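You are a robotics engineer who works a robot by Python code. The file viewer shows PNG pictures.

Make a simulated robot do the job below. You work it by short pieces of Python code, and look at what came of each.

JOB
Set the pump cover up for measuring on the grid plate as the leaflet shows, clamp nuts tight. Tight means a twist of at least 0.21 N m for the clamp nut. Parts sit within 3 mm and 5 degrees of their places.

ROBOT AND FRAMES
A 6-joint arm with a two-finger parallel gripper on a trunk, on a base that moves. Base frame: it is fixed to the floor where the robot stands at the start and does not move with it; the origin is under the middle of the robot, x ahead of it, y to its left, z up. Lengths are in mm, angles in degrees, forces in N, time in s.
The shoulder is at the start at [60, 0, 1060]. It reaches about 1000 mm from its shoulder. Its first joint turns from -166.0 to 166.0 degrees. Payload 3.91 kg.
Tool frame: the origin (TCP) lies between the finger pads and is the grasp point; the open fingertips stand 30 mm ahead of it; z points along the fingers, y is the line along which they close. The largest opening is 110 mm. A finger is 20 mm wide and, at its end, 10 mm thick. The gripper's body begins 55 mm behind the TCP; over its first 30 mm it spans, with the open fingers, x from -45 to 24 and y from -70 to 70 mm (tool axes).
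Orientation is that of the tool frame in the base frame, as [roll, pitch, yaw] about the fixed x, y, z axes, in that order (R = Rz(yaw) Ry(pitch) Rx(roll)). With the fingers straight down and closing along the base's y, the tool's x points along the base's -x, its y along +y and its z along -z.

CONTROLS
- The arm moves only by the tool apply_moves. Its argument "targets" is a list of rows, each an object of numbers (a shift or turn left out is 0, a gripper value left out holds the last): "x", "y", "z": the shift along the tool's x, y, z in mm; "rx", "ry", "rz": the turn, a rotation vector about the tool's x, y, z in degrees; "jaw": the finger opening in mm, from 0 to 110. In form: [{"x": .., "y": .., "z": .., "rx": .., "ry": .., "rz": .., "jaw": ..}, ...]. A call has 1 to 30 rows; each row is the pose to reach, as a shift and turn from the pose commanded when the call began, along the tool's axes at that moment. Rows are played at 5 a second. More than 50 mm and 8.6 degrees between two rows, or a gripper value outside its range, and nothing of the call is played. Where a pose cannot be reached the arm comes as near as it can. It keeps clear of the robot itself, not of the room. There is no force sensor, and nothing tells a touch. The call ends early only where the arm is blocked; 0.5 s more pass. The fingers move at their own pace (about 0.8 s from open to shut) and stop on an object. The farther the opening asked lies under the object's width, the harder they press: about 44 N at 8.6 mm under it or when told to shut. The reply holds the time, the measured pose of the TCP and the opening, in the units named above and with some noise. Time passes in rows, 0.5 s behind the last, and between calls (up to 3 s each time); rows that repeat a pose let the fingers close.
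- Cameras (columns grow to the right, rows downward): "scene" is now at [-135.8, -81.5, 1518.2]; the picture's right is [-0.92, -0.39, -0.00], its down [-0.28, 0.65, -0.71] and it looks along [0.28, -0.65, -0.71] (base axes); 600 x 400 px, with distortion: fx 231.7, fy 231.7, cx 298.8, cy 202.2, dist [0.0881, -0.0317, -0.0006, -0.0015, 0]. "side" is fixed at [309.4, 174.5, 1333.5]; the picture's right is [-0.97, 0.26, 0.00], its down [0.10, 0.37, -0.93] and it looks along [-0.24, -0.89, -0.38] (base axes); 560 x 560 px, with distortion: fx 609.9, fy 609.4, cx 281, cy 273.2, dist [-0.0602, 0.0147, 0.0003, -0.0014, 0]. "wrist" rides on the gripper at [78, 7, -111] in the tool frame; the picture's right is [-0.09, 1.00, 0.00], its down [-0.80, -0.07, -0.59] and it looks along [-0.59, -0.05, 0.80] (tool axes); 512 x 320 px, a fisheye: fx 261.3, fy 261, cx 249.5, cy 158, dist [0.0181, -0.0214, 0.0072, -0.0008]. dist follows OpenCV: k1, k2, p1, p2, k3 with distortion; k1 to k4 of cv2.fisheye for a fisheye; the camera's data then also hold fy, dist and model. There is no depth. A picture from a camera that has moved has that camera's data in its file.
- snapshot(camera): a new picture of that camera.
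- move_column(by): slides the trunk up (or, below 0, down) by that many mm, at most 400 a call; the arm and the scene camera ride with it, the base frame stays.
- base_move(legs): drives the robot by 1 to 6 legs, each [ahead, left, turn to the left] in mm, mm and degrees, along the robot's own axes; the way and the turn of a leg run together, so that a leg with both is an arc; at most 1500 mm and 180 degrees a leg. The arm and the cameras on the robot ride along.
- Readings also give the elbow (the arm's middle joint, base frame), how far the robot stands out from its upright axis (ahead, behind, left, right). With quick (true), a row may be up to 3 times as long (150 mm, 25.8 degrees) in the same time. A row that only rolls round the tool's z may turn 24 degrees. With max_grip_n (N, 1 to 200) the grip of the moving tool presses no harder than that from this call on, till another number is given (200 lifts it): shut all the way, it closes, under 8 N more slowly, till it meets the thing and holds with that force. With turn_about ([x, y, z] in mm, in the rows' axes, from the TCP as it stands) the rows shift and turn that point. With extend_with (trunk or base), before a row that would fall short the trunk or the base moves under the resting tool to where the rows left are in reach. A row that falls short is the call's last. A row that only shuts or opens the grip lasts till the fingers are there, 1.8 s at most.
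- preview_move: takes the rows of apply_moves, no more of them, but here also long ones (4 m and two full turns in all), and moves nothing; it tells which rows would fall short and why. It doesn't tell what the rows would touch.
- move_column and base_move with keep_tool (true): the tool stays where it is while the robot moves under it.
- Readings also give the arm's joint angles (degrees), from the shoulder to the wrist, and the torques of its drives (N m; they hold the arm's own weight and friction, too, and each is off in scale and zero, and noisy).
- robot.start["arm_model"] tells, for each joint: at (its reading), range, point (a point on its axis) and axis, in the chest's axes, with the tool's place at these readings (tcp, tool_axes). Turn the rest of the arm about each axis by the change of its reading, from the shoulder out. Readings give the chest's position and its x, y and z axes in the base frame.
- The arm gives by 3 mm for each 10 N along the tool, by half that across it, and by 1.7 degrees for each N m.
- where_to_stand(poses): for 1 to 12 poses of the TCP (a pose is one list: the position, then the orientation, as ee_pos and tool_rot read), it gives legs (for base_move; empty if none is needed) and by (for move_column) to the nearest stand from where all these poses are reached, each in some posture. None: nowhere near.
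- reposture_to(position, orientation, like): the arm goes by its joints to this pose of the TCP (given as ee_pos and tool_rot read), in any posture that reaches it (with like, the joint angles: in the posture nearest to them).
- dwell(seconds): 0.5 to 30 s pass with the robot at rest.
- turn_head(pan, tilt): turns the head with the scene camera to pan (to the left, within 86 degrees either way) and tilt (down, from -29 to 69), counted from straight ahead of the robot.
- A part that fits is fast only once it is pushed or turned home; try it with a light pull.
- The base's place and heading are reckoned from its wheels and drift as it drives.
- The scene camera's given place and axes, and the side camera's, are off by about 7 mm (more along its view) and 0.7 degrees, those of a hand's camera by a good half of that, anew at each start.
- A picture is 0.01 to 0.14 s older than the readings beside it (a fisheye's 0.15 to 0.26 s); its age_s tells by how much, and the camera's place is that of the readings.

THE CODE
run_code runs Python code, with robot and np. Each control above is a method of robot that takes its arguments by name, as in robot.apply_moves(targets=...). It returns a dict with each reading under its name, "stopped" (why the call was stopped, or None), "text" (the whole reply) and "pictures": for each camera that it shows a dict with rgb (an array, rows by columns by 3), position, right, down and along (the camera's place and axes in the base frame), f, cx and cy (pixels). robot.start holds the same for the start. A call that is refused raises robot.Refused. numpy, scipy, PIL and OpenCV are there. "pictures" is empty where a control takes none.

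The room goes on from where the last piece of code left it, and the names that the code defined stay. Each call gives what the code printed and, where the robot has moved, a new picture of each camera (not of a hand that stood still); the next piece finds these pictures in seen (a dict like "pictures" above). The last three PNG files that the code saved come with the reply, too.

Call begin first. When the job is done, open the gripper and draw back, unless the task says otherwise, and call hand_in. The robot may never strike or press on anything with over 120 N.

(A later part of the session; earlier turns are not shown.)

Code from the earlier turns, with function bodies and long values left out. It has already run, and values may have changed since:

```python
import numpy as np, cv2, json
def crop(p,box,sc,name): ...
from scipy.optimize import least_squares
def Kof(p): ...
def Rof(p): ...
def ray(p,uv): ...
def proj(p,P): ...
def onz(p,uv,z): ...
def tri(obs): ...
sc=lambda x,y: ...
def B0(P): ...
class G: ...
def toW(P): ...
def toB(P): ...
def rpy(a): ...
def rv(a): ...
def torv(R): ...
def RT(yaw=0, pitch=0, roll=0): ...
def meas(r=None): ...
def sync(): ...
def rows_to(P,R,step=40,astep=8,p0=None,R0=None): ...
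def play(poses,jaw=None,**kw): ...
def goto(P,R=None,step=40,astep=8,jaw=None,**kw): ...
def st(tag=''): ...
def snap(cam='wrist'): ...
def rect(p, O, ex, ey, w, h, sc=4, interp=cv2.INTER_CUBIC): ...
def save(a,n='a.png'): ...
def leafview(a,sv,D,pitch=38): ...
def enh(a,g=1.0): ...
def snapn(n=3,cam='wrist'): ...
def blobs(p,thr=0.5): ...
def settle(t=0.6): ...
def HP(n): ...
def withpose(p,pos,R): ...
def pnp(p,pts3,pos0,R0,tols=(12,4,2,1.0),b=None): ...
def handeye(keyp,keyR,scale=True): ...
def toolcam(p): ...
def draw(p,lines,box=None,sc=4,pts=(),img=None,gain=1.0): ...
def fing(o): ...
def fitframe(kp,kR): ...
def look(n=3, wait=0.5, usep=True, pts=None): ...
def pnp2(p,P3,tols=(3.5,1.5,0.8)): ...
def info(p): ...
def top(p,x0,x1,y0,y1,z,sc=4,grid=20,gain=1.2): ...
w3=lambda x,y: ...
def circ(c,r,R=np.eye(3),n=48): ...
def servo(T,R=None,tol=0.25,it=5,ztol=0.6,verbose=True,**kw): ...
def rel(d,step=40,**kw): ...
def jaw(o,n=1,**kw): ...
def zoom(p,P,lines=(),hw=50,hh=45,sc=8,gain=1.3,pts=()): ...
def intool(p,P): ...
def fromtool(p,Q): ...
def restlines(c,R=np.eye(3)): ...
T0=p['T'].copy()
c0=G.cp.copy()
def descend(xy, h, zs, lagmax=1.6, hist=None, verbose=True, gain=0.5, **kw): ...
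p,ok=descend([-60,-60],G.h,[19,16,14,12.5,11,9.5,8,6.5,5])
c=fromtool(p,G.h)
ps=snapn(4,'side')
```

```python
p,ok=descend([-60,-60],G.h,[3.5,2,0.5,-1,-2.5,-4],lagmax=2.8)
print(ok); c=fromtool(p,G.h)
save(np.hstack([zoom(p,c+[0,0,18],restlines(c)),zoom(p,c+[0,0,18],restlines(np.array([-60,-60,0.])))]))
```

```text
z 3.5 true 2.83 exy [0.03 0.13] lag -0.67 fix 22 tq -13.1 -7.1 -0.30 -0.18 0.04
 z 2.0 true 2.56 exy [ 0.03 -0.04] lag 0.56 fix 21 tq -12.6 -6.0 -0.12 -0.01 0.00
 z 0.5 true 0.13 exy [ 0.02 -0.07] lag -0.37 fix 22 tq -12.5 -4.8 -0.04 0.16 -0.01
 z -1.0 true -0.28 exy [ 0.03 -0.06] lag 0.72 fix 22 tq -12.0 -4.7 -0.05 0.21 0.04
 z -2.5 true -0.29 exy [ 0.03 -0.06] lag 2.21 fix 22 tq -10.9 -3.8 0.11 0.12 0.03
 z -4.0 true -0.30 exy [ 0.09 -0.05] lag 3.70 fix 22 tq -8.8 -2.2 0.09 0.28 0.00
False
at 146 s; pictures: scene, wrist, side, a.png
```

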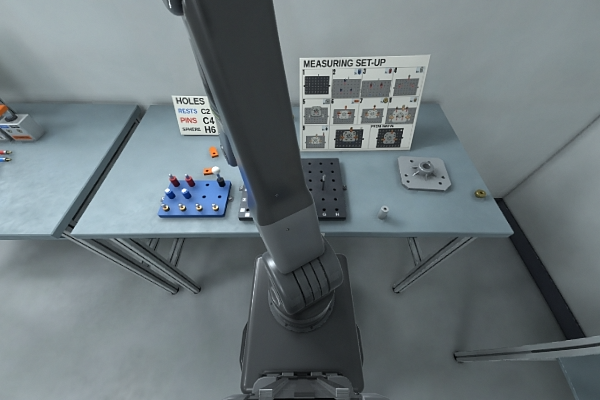

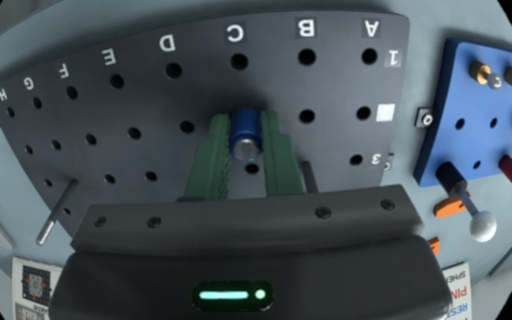

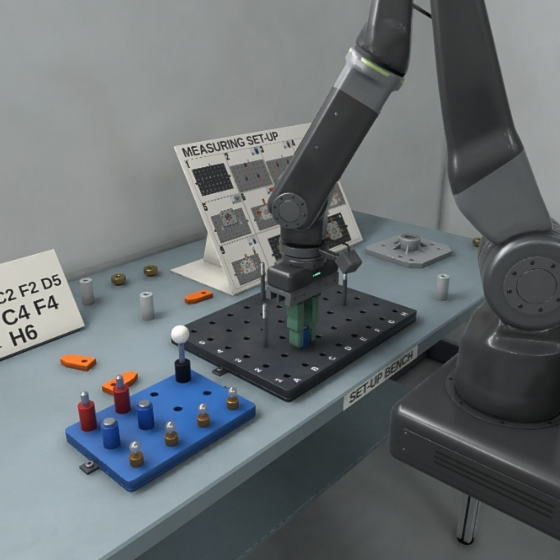

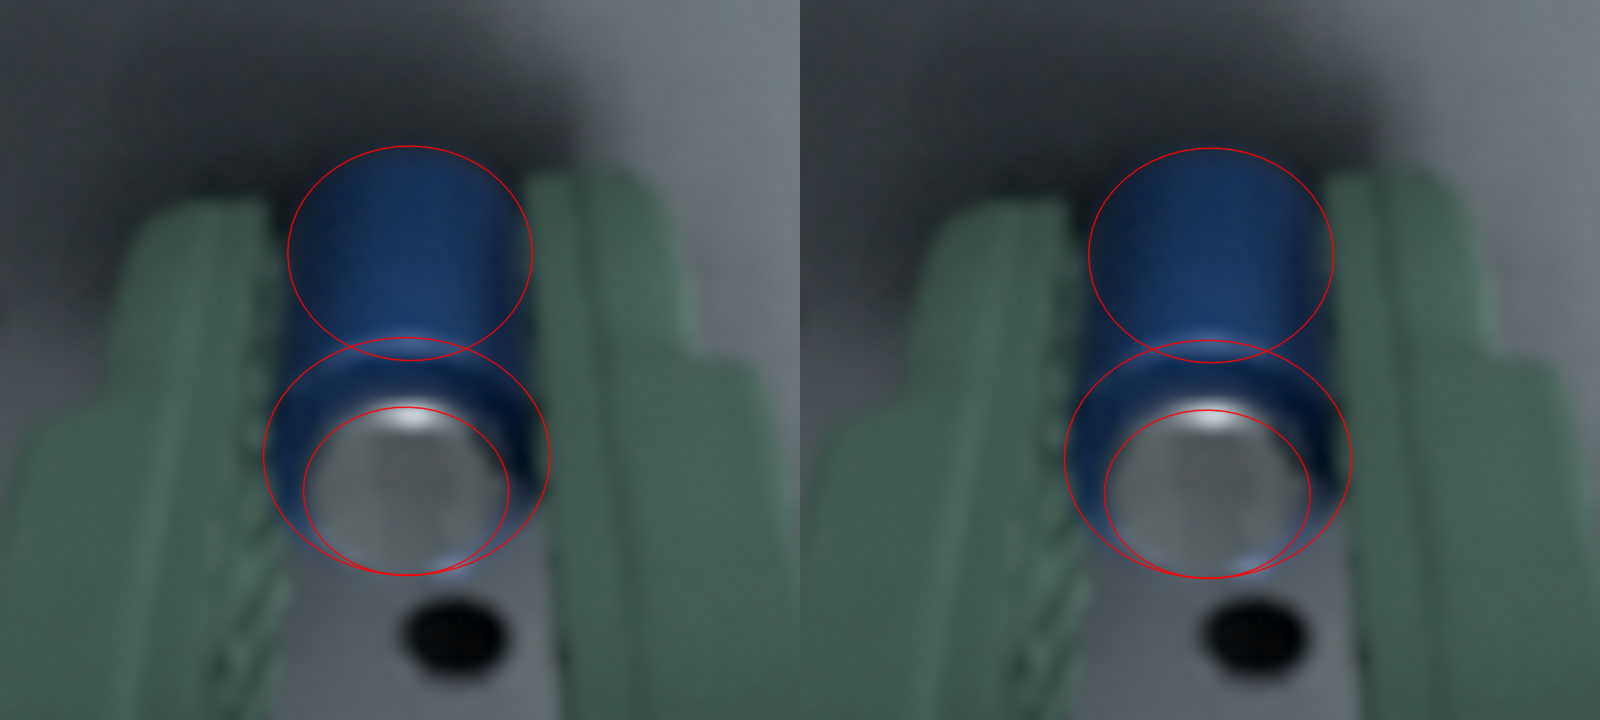

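```python
def release(o=34,up=3.2,zsafe=155):
    rel([0,0,up]); jaw(o); rel([0,0,45],step=12); goto([G.cp[0],G.cp[1],zsafe])
def pick(xy,ztcp,zbase,o=34,yaw=0,zsafe=155,zh=None,force=40,**kw):
    xy=np.array(xy,float); zh=ztcp+40 if zh is None else zh
    goto(np.r_[xy,zsafe],RT(yaw),jaw=o); goto(np.r_[xy,zh+10],step=25); goto(np.r_[xy,zh],step=5)
    p=look(2,**kw); off=p['T']-G.cp; print('hover',p['fix'],off); G.hover=p
    goto(np.r_[xy,ztcp+8]-off,step=10); p=look(2,**kw); off=0.4*off+0.6*(p['T']-G.cp)
    goto(np.r_[xy,ztcp]-off,step=4); p=look(2,**kw); print('at',p['fix'],p['T']-np.r_[xy,ztcp])
    jaw(0,max_grip_n=force); p=look(**kw); G.grasp=p; G.h=intool(p,np.r_[xy,zbase]); print('held',G.last['opening'],'fix',p['fix'],'h',G.h)
    return p
def lift(zsafe=155):
    rel([0,0,14],step=2.5); rel([0,0,20],step=8); goto([G.cp[0],G.cp[1],zsafe])
def place(xy,h,zmouth,zseat,yaw=0,zsafe=155,**kw):
    xy=np.array(xy,float); R=RT(yaw); d=R@h
    goto(np.r_[xy,0]-d*[1,1,0]+[0,0,zsafe],R); goto(np.r_[xy,zmouth+20]-d,step=25); goto(np.r_[xy,zmouth+10]-d,step=5)
    zs=[zmouth+7,zmouth+4]+list(np.arange(zmouth+2,zseat+1.4,-1.5))
    p,ok=descend(xy,h,zs,lagmax=2.0,**kw)
    if not ok: return p,False
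    p,ok=descend(xy,h,zseat+np.array([0.5,-1,-2.5,-4]),lagmax=2.0,**kw)
    return p,abs(fromtool(p,h)[2]-zseat)<0.9
release(); G.free.remove('C2'); G.extra=np.vstack([G.extra,[-289.9,-45.1,-4]])
p=pick([-340,-45],35.5,-4); lift(); p=look(); c=fromtool(p,G.h)
save(np.hstack([zoom(G.hover,[-340,-45,14],restlines(np.array([-340,-45,-4.])),sc=6),zoom(p,c+[0,0,18],restlines(c),sc=6)]))
```

```text
hover 11 [-0.71  0.39  0.44]
at 4 [ 0.03 -0.19 -0.01]
held 18.6 fix 4 h [-0.52  0.11 39.8 ]
at 163 s; pictures: scene, wrist, side, a.png
```

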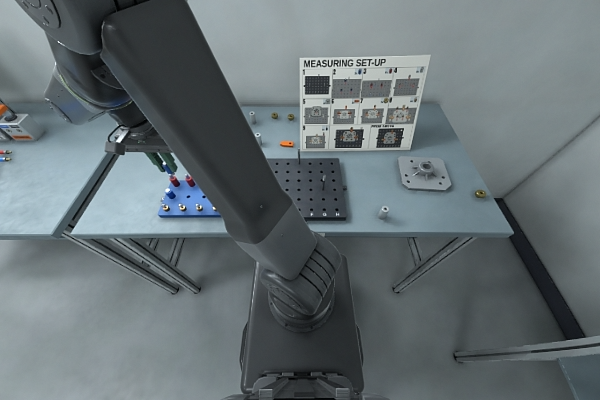

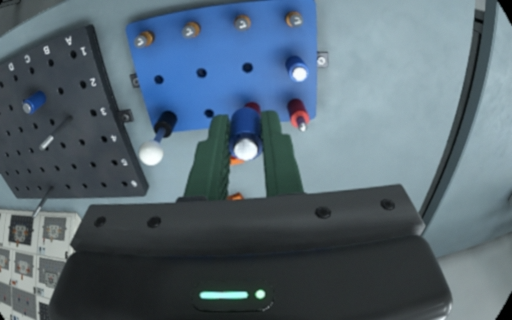

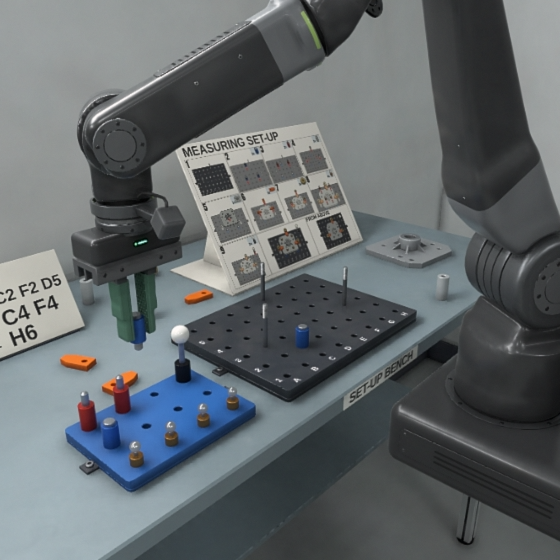

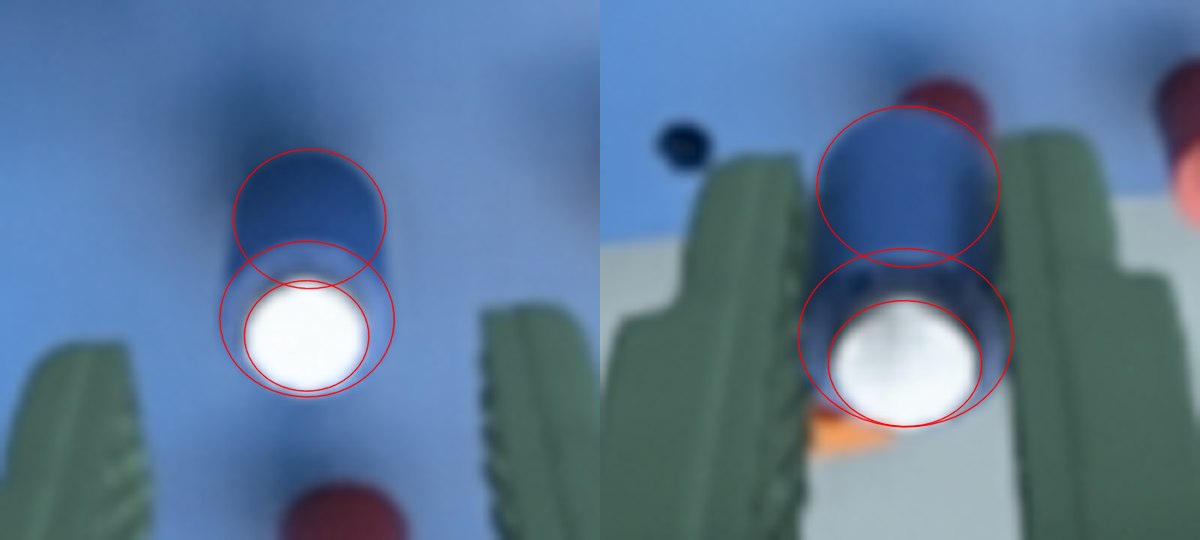

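```python
G.extra=np.vstack([G.extra,[-339.9,-45.1,-4]])
p,ok=place(HP('F2')[:2],G.h,11,0); print(ok)
if ok:
    release(); G.free.remove('F2')
    p=pick([-390,-45],35.5,-4); lift(); p=look(); c=fromtool(p,G.h)
    save(np.hstack([zoom(G.hover,[-390,-45,14],restlines(np.array([-390,-45,-4.])),sc=6),zoom(p,c+[0,0,18],restlines(c),sc=6)]))
```

```text
z 18.0 true 18.67 exy [ 1.19 -0.32] lag 0.67 fix 24 tq -11.1 -6.4 -0.37 0.01 0.02
 z 15.0 true 14.75 exy [ 0.58 -0.49] lag -0.25 fix 25 tq -12.3 -6.3 -0.32 0.02 0.00
 z 13.0 true 13.39 exy [ 0.58 -0.02] lag 0.39 fix 25 tq -11.6 -6.2 -0.29 0.05 0.00
 z 11.5 true 11.64 exy [-0.57  0.03] lag 0.14 fix 25 tq -12.1 -6.0 -0.37 0.02 0.03
 z 10.0 true 10.10 exy [-0.11  0.04] lag 0.10 fix 23 tq -11.7 -6.4 -0.24 -0.07 0.02
 z 8.5 true 8.57 exy [-0.11 -0.28] lag 0.07 fix 20 tq -12.1 -5.8 -0.23 0.13 0.02
 z 7.0 true 7.04 exy [-0.11  0.05] lag 0.04 fix 20 tq -12.3 -6.1 -0.32 -0.05 0.03
 z 5.5 true 5.72 exy [0.28 0.08] lag 0.22 fix 21 tq -12.4 -6.9 -0.47 -0.31 -0.06
 z 4.0 true 4.37 exy [0.24 0.08] lag 0.37 fix 21 tq -12.4 -7.1 -0.40 -0.33 0.01
 z 2.5 true 3.23 exy [0.34 0.09] lag 0.73 fix 21 tq -12.2 -6.7 -0.49 -0.33 -0.01
 z 0.5 true 0.34 exy [0.24 0.1 ] lag -0.16 fix 21 tq -11.8 -7.5 -0.33 -0.39 -0.02
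 z -1.0 true -0.16 exy [0.23 0.1 ] lag 0.84 fix 21 tq -11.8 -6.7 -0.31 -0.37 0.08
 z -2.5 true -0.18 exy [0.23 0.09] lag 2.32 fix 21 tq -10.9 -6.2 -0.25 -0.40 0.02
True
hover 8 [1.53 0.55 0.6 ]
at 5 [-0.64 -0.19  0.7 ]
held 18.3 fix 4 h [-0.55 -0.39 39.7 ]
at 201 s; pictures: scene, wrist, side, a.png
```

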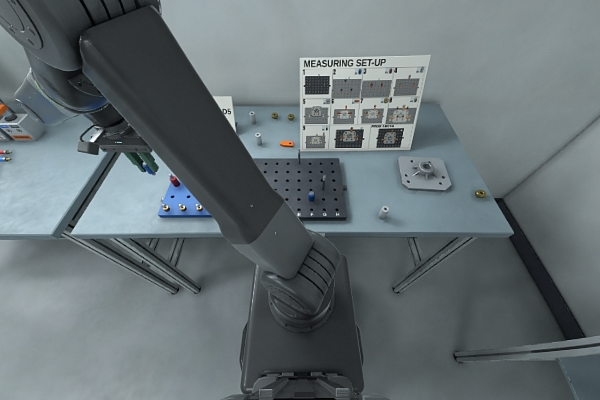

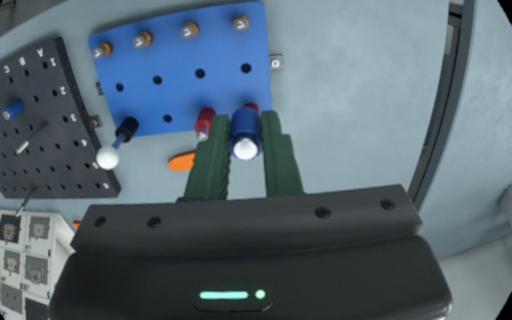

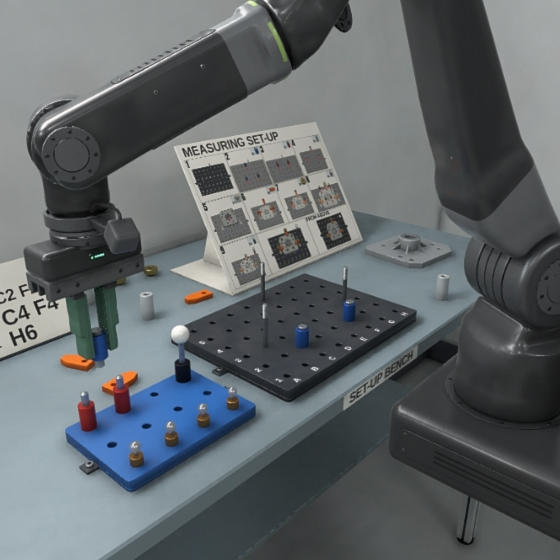

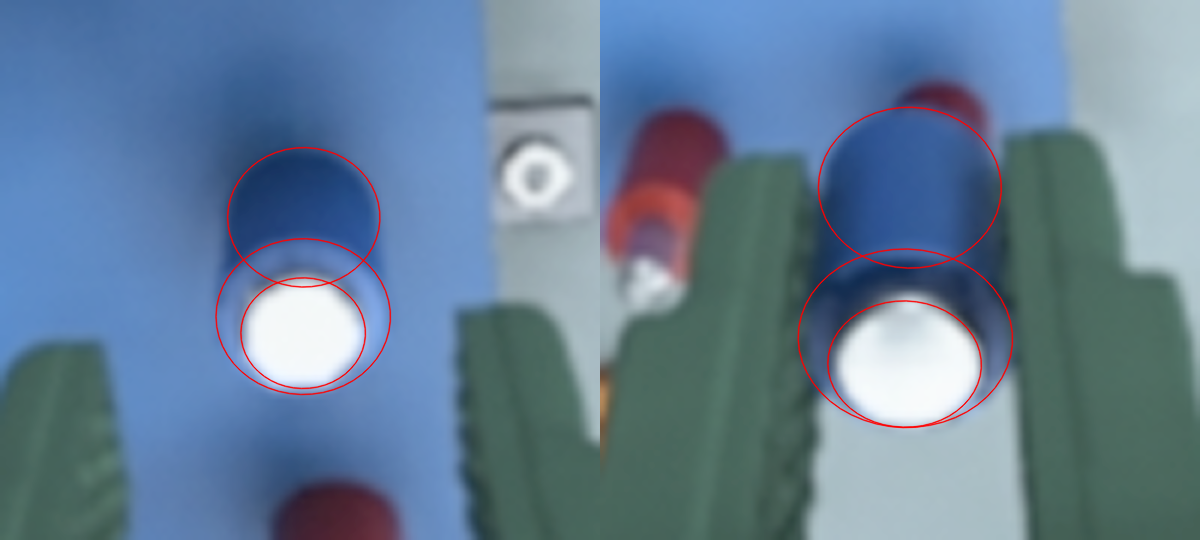

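```python
G.extra=np.vstack([G.extra,[-389.9,-45.1,-4]]); G.h[1]=0
p,ok=place(HP('D5')[:2],G.h,11,0); print(ok)
def pinlines(c,R=np.eye(3)): return [circ(c+R@[0,0,47],4.5,R),circ(c+R@[0,0,30],10,R),circ(c,10,R)]
if ok:
    release(); G.free.remove('D5')
    p=pick([-340,5],35.5,-4,zh=85); lift(); p=look(); c=fromtool(p,G.h); ps=snapn(4,'side')
    save(np.hstack([zoom(G.hover,[-340,5,18],pinlines(np.array([-340,5,-4.])),sc=6),zoom(p,c+[0,0,25],pinlines(c),sc=6),zoom(ps,c+[0,0,15],hw=25,hh=30,sc=9)]))
```

```text
z 18.0 true 17.90 exy [-0.01 -0.36] lag -0.10 fix 21 tq -17.5 -8.4 -0.44 0.00 0.07
 z 15.0 true 15.24 exy [0.72 0.57] lag 0.24 fix 22 tq -17.0 -8.3 -0.43 0.03 0.02
 z 13.0 true 13.13 exy [0.28 0.38] lag 0.13 fix 22 tq -17.1 -8.4 -0.40 -0.01 -0.02
 z 11.5 true 11.02 exy [-0.23  0.03] lag -0.48 fix 22 tq -17.7 -8.4 -0.45 -0.03 0.03
 z 10.0 true 9.29 exy [0.47 0.26] lag -0.71 fix 22 tq -17.2 -7.4 -0.34 0.12 0.04
 z 8.5 true 8.21 exy [0.17 0.28] lag -0.29 fix 22 tq -16.7 -7.8 -0.38 0.10 0.03
 z 7.0 true 6.46 exy [0.14 0.3 ] lag -0.54 fix 22 tq -17.5 -7.9 -0.29 0.11 0.00
 z 5.5 true 4.75 exy [0.14 0.3 ] lag -0.75 fix 22 tq -17.0 -8.0 -0.28 -0.04 0.02
 z 4.0 true 3.86 exy [0.13 0.32] lag -0.14 fix 23 tq -17.0 -7.7 -0.32 0.04 0.00
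 z 2.5 true 2.18 exy [0.13 0.32] lag -0.32 fix 23 tq -17.5 -7.8 -0.25 -0.03 0.09
 z 0.5 true 0.83 exy [0.13 0.25] lag 0.33 fix 22 tq -16.8 -6.2 -0.16 0.41 -0.01
 z -1.0 true -0.46 exy [0.12 0.25] lag 0.54 fix 24 tq -16.9 -5.8 -0.07 0.47 0.01
 z -2.5 true -0.48 exy [0.13 0.22] lag 2.02 fix 24 tq -14.5 -2.9 0.24 0.70 0.03
True
hover 17 [ 1.05 -0.33  0.33]
at 7 [-0.21 -0.39  0.19]
held 18.6 fix 6 h [-0.07 -0.12 39.69]
at 237 s; pictures: scene, wrist, side, a.png
```

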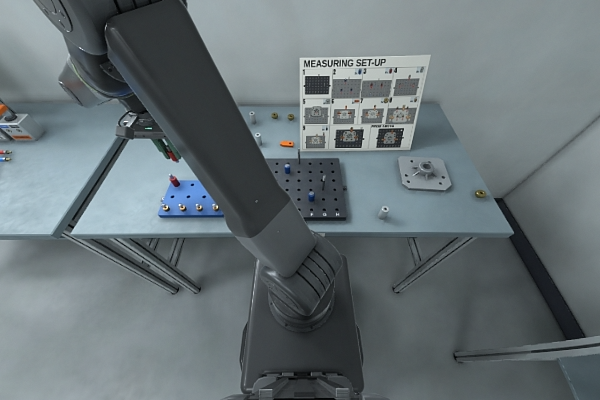

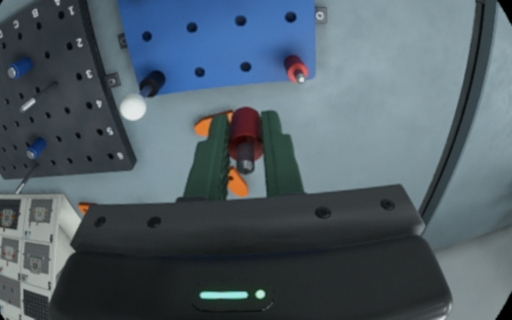

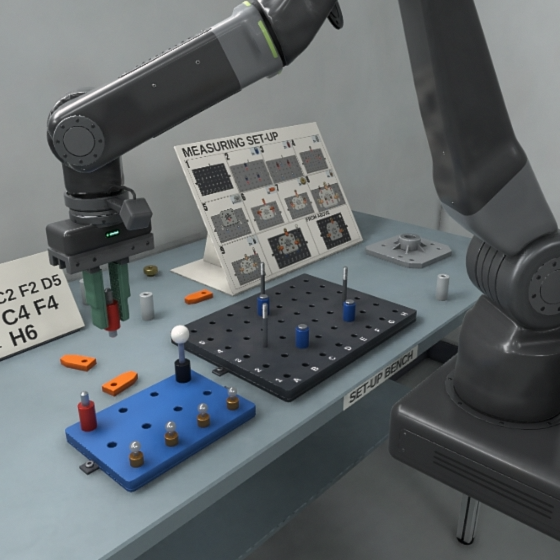

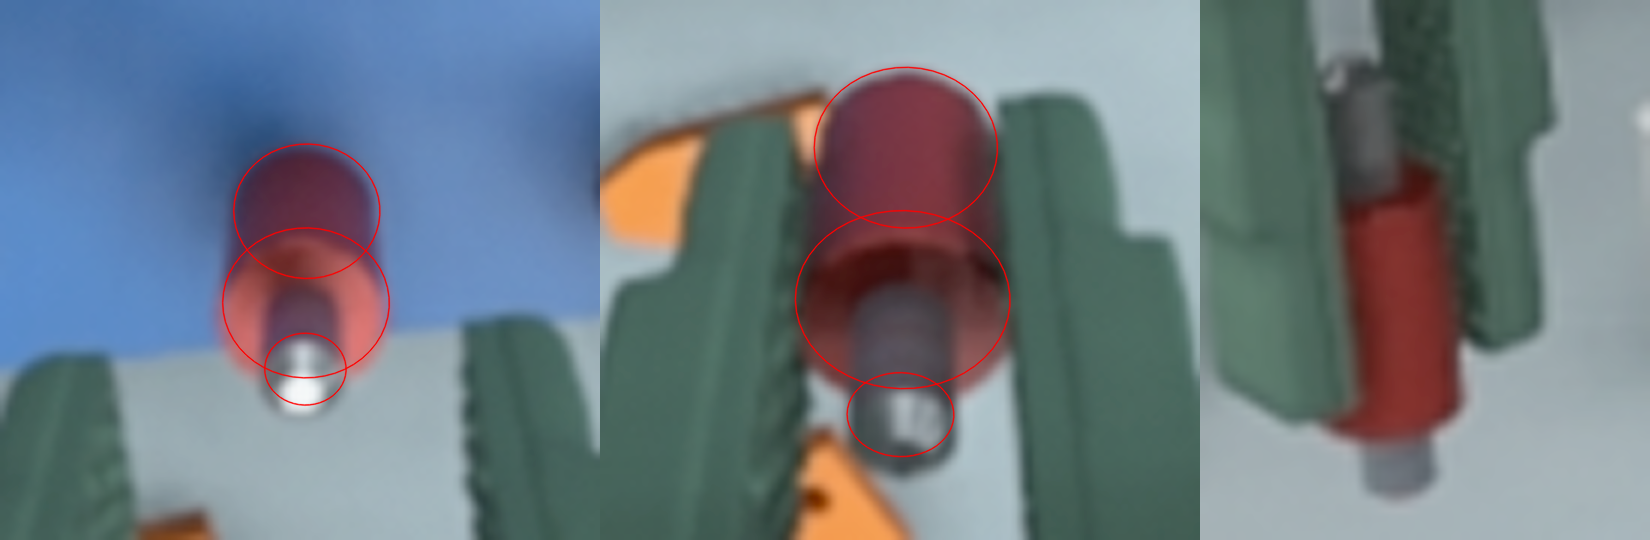

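```python
G.extra=np.vstack([G.extra,[-339.9,4.9,-4]]); G.h[1]=0; G.h[0]-=0.15
p,ok=place(HP('C4')[:2],G.h,11,0); print(ok)
def pinlines(c,R=np.eye(3)): return [circ(c+R@[0,0,49],4.5,R),circ(c+R@[0,0,33],10,R),circ(c,10,R)]
if ok:
    release(); G.free.remove('C4')
    p=pick([-390,5],35.5,-4,zh=85); lift(); p=look(); c=fromtool(p,G.h)
    save(np.hstack([zoom(G.hover,[-390,5,18],pinlines(np.array([-390,5,-4.])),sc=6),zoom(p,c+[0,0,25],pinlines(c),sc=6)]))
```

```text
z 18.0 true 18.26 exy [-0.22 -0.02] lag 0.26 fix 27 tq -16.0 -8.0 -0.46 0.00 0.03
 z 15.0 true 15.84 exy [0.01 0.36] lag 0.84 fix 28 tq -16.3 -7.4 -0.43 -0.01 -0.02
 z 13.0 true 14.17 exy [-0.39  0.05] lag 1.17 fix 29 tq -16.1 -7.8 -0.38 0.03 0.01
 z 11.5 true 12.53 exy [ 0.23 -0.19] lag 1.03 fix 25 tq -15.6 -7.6 -0.35 -0.01 0.00
 z 10.0 true 10.93 exy [-0.19  0.56] lag 0.93 fix 25 tq -16.1 -8.0 -0.39 0.04 -0.01
 z 8.5 true 9.12 exy [0.1  0.22] lag 0.62 fix 20 tq -15.8 -7.2 -0.22 0.07 0.02
 z 7.0 true 8.28 exy [0.06 0.2 ] lag 1.28 fix 21 tq -15.2 -6.7 -0.20 0.04 0.01
 z 5.5 true 6.48 exy [0.36 0.13] lag 0.98 fix 21 tq -16.1 -5.7 -0.06 0.52 -0.08
 z 4.0 true 4.97 exy [0.48 0.22] lag 0.97 fix 20 tq -15.9 -5.5 -0.32 0.37 -0.04
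 z 2.5 true 3.43 exy [0.24 0.17] lag 0.93 fix 20 tq -15.2 -4.8 -0.12 0.57 -0.01
 z 0.5 true 0.52 exy [0.11 0.16] lag 0.02 fix 19 tq -15.1 -5.0 -0.05 0.50 0.14
 z -1.0 true -0.28 exy [0.1  0.14] lag 0.72 fix 20 tq -14.5 -4.9 0.03 0.49 -0.03
 z -2.5 true -0.30 exy [0.12 0.14] lag 2.20 fix 21 tq -12.9 -3.9 0.21 0.46 -0.03
True
hover 11 [ 0.48 -0.82 -0.5 ]
at 6 [0.12 0.24 0.38]
held 18.5 fix 6 h [ 0.66  0.27 40.06]
at 274 s; pictures: scene, wrist, side, a.png
```

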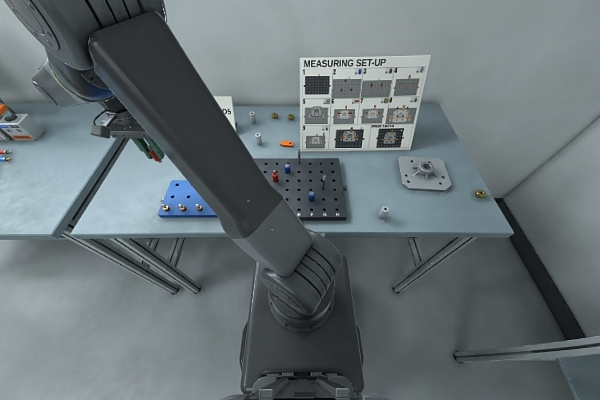

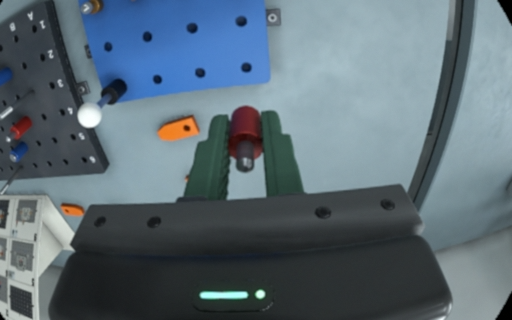

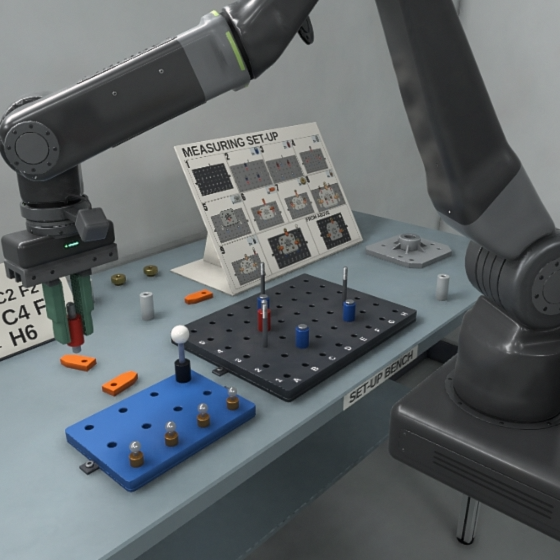

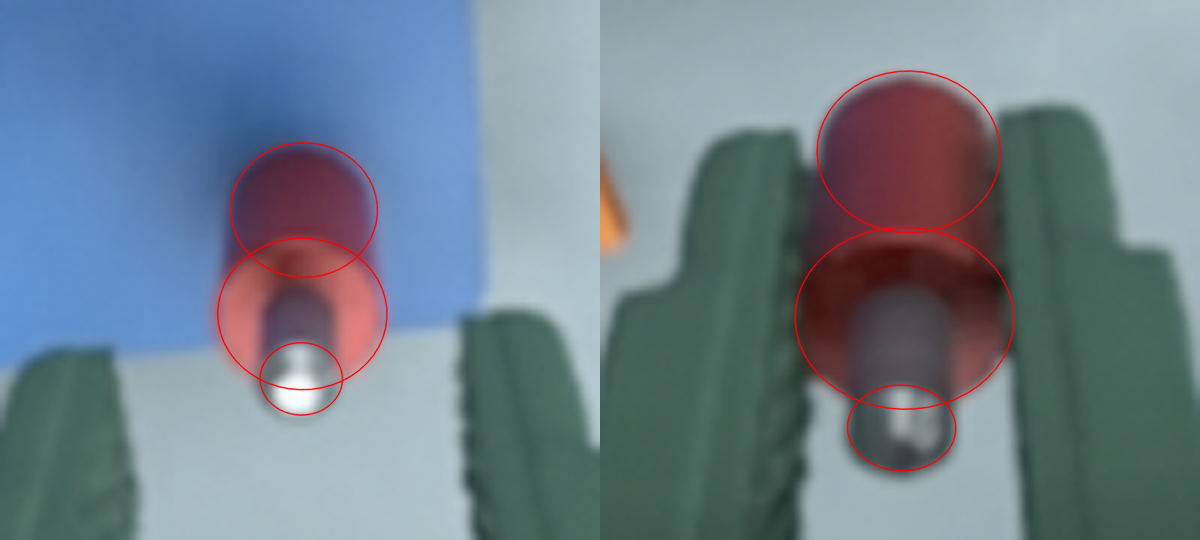

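```python
G.extra=np.vstack([G.extra,[-389.9,4.9,-4]]); G.h[1]=0; G.h[0]-=0.25
p,ok=place(HP('F4')[:2],G.h,11,0); print(ok)
if ok:
    release(); G.free.remove('F4'); G.sv2=[]
    for P,R in [([230,-70,150],RT(0)),([290,-80,130],RT(60)),([410,30,170],RT(0))]:
        goto(P,R,jaw=110); p=look(); info(p); G.sv2.append(p)
    for i,p in enumerate(G.sv2): save(draw(p,[],(0,0,512,210),3),'abc'[i]+'.png')
```

```text
z 18.0 true 17.48 exy [0.36 0.29] lag -0.52 fix 24 tq -15.4 -7.9 -0.38 0.02 -0.02
 z 15.0 true 14.91 exy [-0.18 -0.14] lag -0.09 fix 23 tq -15.9 -7.9 -0.42 -0.01 0.00
 z 13.0 true 13.27 exy [-0.18 -0.34] lag 0.27 fix 23 tq -15.6 -7.9 -0.39 0.03 0.03
 z 11.5 true 11.69 exy [-0.21  0.46] lag 0.19 fix 22 tq -15.9 -7.9 -0.43 0.02 -0.04
 z 10.0 true 9.81 exy [0.   0.24] lag -0.19 fix 22 tq -15.5 -7.0 -0.29 0.02 0.03
 z 8.5 true 8.10 exy [0.08 0.02] lag -0.40 fix 17 tq -15.6 -7.5 -0.39 0.07 0.03
 z 7.0 true 7.51 exy [0.1  0.01] lag 0.51 fix 18 tq -15.3 -6.9 -0.34 0.12 0.02
 z 5.5 true 5.82 exy [0.1  0.02] lag 0.32 fix 18 tq -15.5 -7.0 -0.38 0.16 0.06
 z 4.0 true 4.21 exy [0.1  0.36] lag 0.21 fix 18 tq -16.1 -8.2 -0.42 -0.27 0.01
 z 2.5 true 2.61 exy [0.13 0.41] lag 0.11 fix 18 tq -16.3 -9.3 -0.51 -0.48 0.05
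 z 0.5 true 0.48 exy [ 0.11 -0.04] lag -0.02 fix 18 tq -15.4 -5.0 -0.28 0.48 0.00
 z -1.0 true 0.11 exy [0.09 0.02] lag 1.11 fix 18 tq -14.3 -5.2 -0.16 0.24 0.03
 z -2.5 true 0.15 exy [ 0.09 -0.01] lag 2.65 fix 18 tq -12.6 -3.1 -0.01 0.58 0.04
True
fix 31 0.09 T [228.7  -69.61 150.25] T-cmd [-1.3   0.39  0.25] T-T0 [-0.99 -0.21 -0.28] rot [0.2  0.02 0.05]
fix 4 0.11 T [290.81 -80.3  129.36] T-cmd [ 0.81 -0.3  -0.64] T-T0 [-0.09 -0.78 -0.85] rot [-0.12  0.18  0.07]
fix 10 0.13 T [410.98  29.59 169.73] T-cmd [ 0.98 -0.41 -0.27] T-T0 [ 1.32 -0.4  -0.47] rot [-0.07 -0.01  0.3 ]
at 307 s; pictures: scene, wrist, side, a.png, b.png, c.png
```

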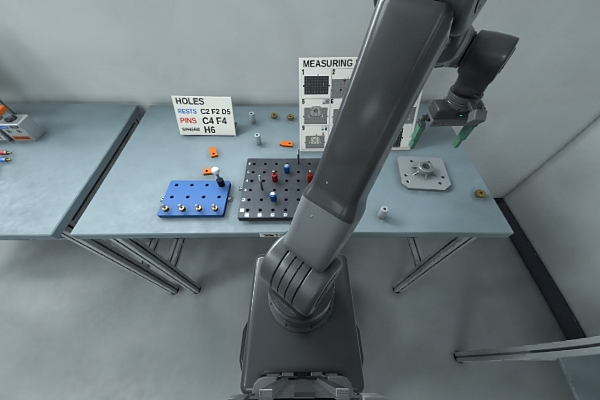

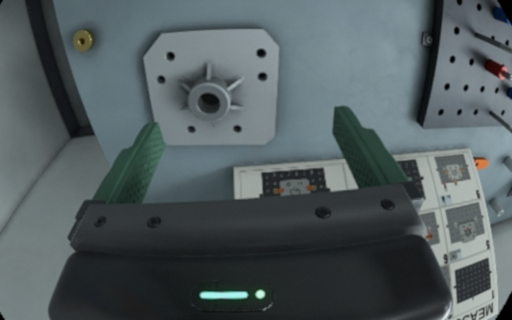

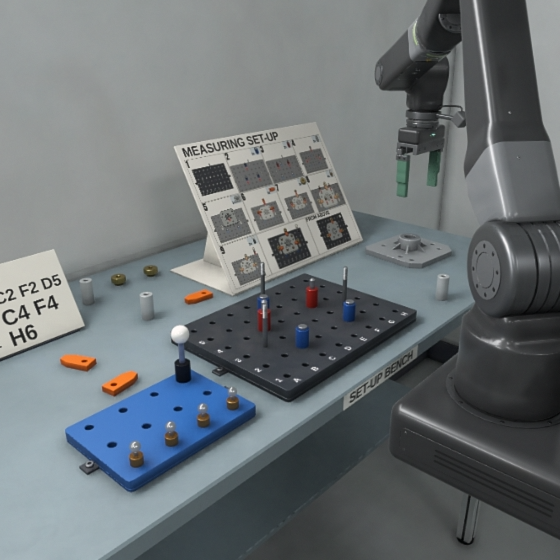

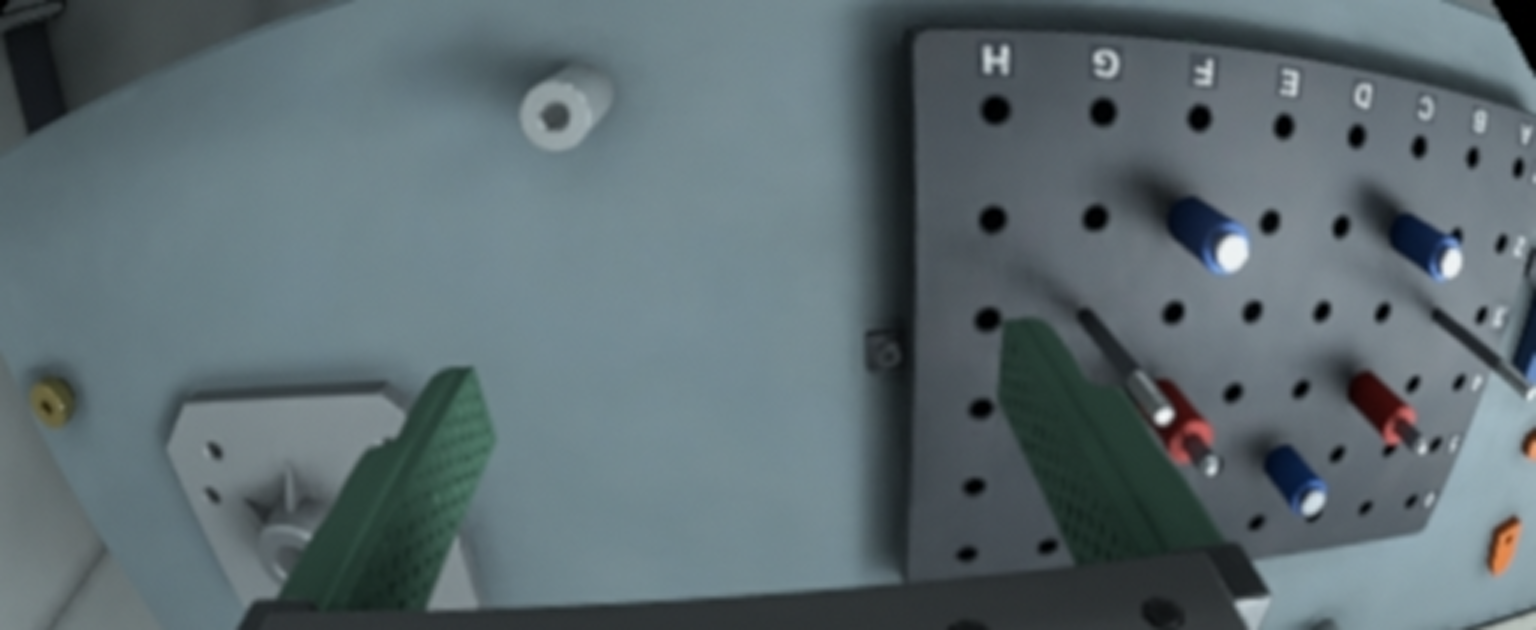

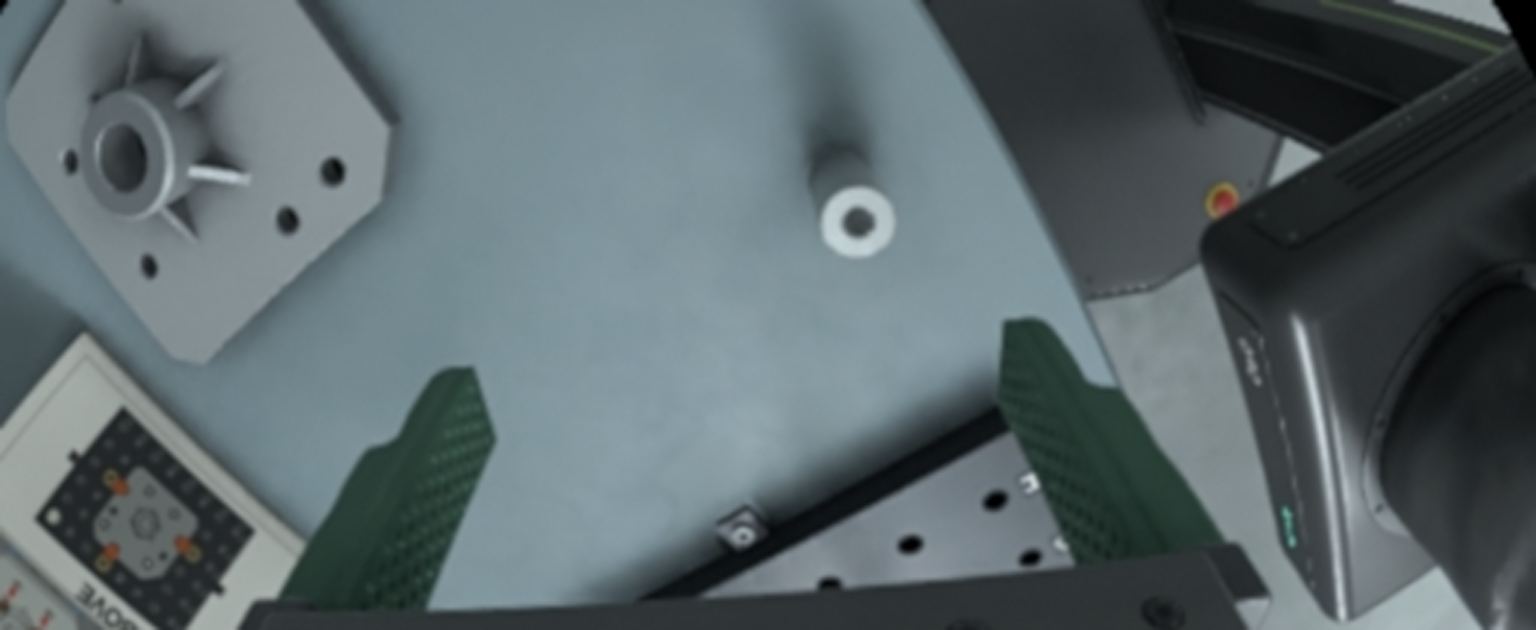

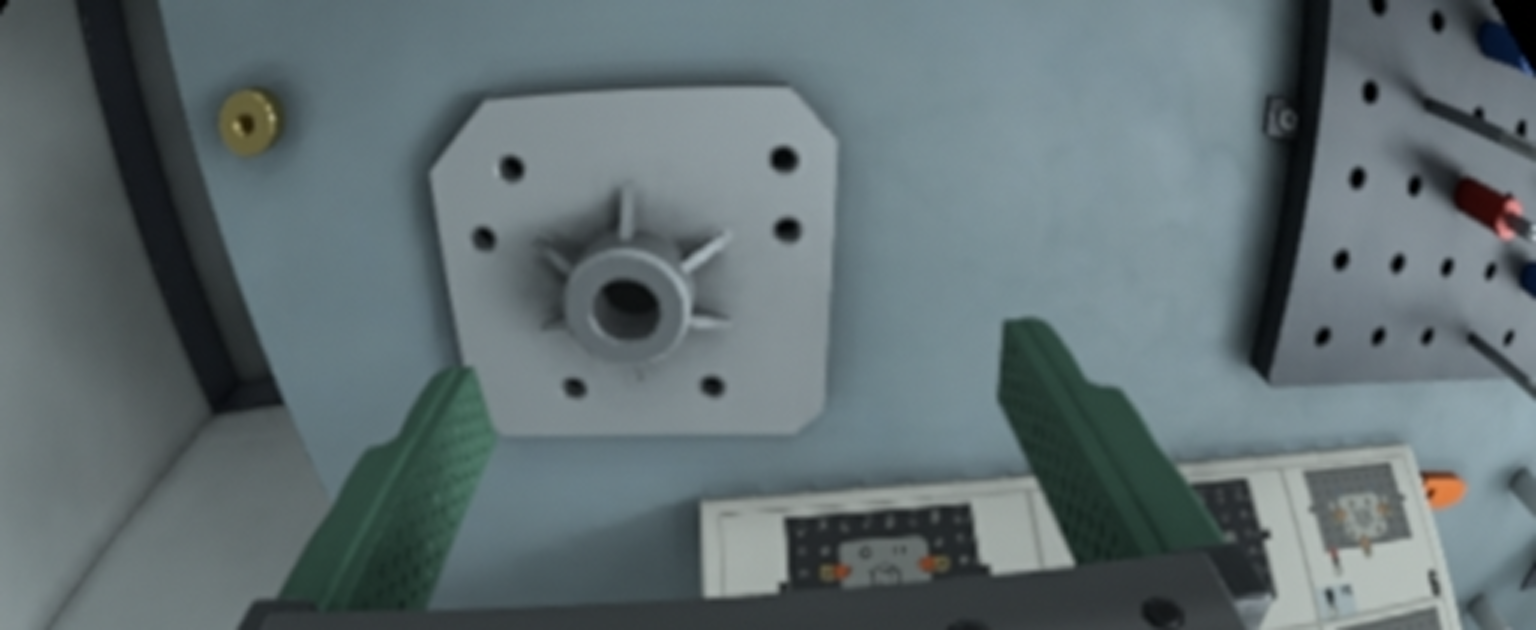

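```python
a,b,c=G.sv2
T={'sleeve':[(a,554,116),(b,857,221)],'h1':[(a,213,451),(c,511,167)],'hA':[(b,332,171),(c,784,159)],'hB':[(b,287,220),(c,787,229)],'hC':[(b,149,266),(c,712,386)],'hD':[(b,70,161),(c,574,388)],'boss':[(b,123,158),(c,627,309)],'nut':[(a,47,407),(c,245,124)]}
for k,o in T.items(): print(k,*tri([(p,w3(x,y)) for p,x,y in o]))
save(top(c,350,550,-50,140,-8,5))
```

```text
sleeve [ 280.29 -114.22   25.86] [0.11, 0.12]
h1 [496.3    8.91  -5.87] [0.22, 0.29]
hA [394.31  19.77 -10.17] [0.21, 0.21]
hB [395.08  48.01 -10.35] [0.11, 0.11]
hC [431.81 116.34 -11.54] [0.02, 0.02]
hD [492.35 110.81 -11.27] [0.21, 0.21]
boss [457.    64.47  15.77] [0.23, 0.23]
nut [606.01 -34.34  -3.76] [0.23, 0.31]
at 307 s; pictures: a.png
```

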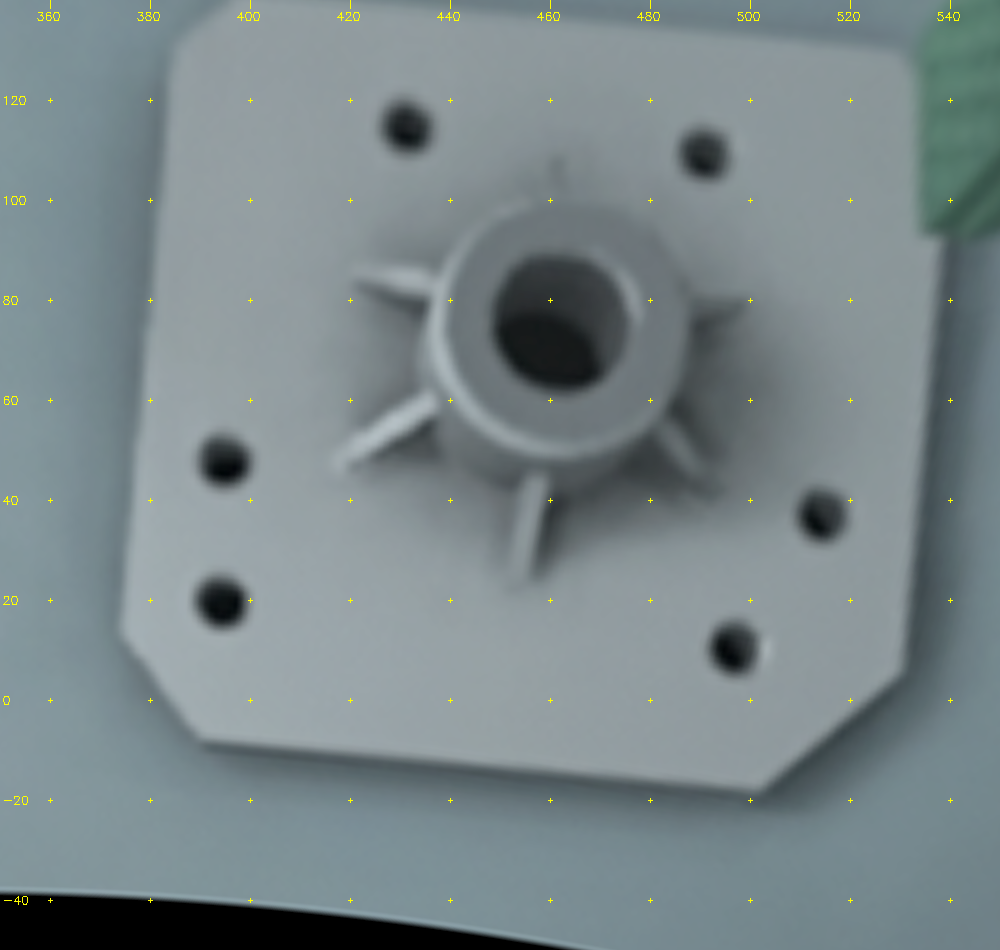

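```python
def sample(img,uv): return cv2.remap(img,uv[...,0].astype(np.float32),uv[...,1].astype(np.float32),cv2.INTER_LINEAR)
def edgefit(p,c,r,R=np.eye(3),arc=(0,360),rng=1.6,fitr=True,sign=0,n=60,chan=None,it=3):
    # fits a circle in the plane through c (normal R[:,2]) to picture edges; sign=+1: brighter outside
    img=cv2.GaussianBlur(p['rgb'].astype(np.float32),(0,0),0.5); c=np.array(c,float)
    if chan is not None: img=(img@np.array(chan,np.float32))[...,None].repeat(3,2)
    t=np.radians(np.linspace(arc[0],arc[1],n,endpoint=False)); D=np.c_[np.cos(t),np.sin(t),0*t]@R.T
    for k in range(it):
        s=np.arange(-rng,rng+.01,0.1); P=c+(r+s)[None,:,None]*D[:,None,:]
        I=sample(img,proj(p,P.reshape(-1,3)).reshape(n,len(s),2))
        from scipy.ndimage import gaussian_filter1d as gf
        g=gf(I,3,axis=1,order=1,mode='nearest'); m=np.linalg.norm(g,axis=2) if sign==0 else np.maximum(sign*g.mean(2),0)
        mx=m.max(1); W=np.maximum(m-0.6*mx[:,None],0); e=(W*s).sum(1)/np.maximum(W.sum(1),1e-6); w=np.minimum(mx/np.median(mx+1e-6),1.)
        A=np.c_[np.cos(t),np.sin(t),np.ones(n)*(1 if fitr else 0)]
        x=least_squares(lambda x:w*(A@x-e),np.zeros(3),loss='cauchy',f_scale=0.2).x
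        c=c+R@[x[0],x[1],0]; r+=x[2] if fitr else 0; res=np.median(np.abs(A@x-e)); rng=max(1.0,rng*0.7)
    return c,r,res
def studl(n,top=70,r=3.5): 
    c=HP(n); return [circ(c+[0,0,top],r),circ(c,r),circ(c+[0,0,top-20],r)]
ims=[zoom(G.calq[k],HP(n)+[0,0,50],studl(n),hw=32,hh=32,sc=6,gain=1.5) for k,n in[(1,'B3'),(14,'B3'),(2,'G3'),(5,'G3')]]+[zoom(G.calq[k],HP(n)+[0,0,50],studl(n),hw=32,hh=32,sc=6,gain=1.5) for k,n in[(7,'E6'),(16,'E6'),(6,'E6'),(15,'E6')]]
save(np.vstack([np.hstack(ims[:4]),np.hstack(ims[4:])]),'a.png')
goto([280,-114,150],RT(0),jaw=40); goto([280,-114,72],step=20); p=look(); info(p)
c1=edgefit(p,[280.3,-114.2,26],4.5,sign=1); c2=edgefit(p,[280.3,-114.2,26],11,sign=-1); print(c1,c2)
def sleevel(c,R=np.eye(3)): return [circ(c+R@[0,0,46],4.5,R),circ(c+R@[0,0,46],11,R),circ(c,11,R)]
G.s=c1[0]-[0,0,46]
save(np.hstack([zoom(p,G.s+[0,0,25],sleevel(G.s),sc=6),zoom(p,G.s+[0,0,25],sc=6)]),'b.png')
```

```text
fix 14 0.07 T [ 281.   -114.86   69.64] T-cmd [ 1.   -0.86 -2.36] T-T0 [ 0.69 -0.98 -1.24] rot [0.26 0.05 0.16]
(array([ 279.67, -114.03,   26.  ]), np.float64(4.492631096864462), np.float64(0.09511413740812338)) (array([ 279.15, -114.24,   26.  ]), np.float64(11.018635926280975), np.float64(0.21293427378405705))
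at 311 s; pictures: scene, wrist, side, a.png, b.png
```

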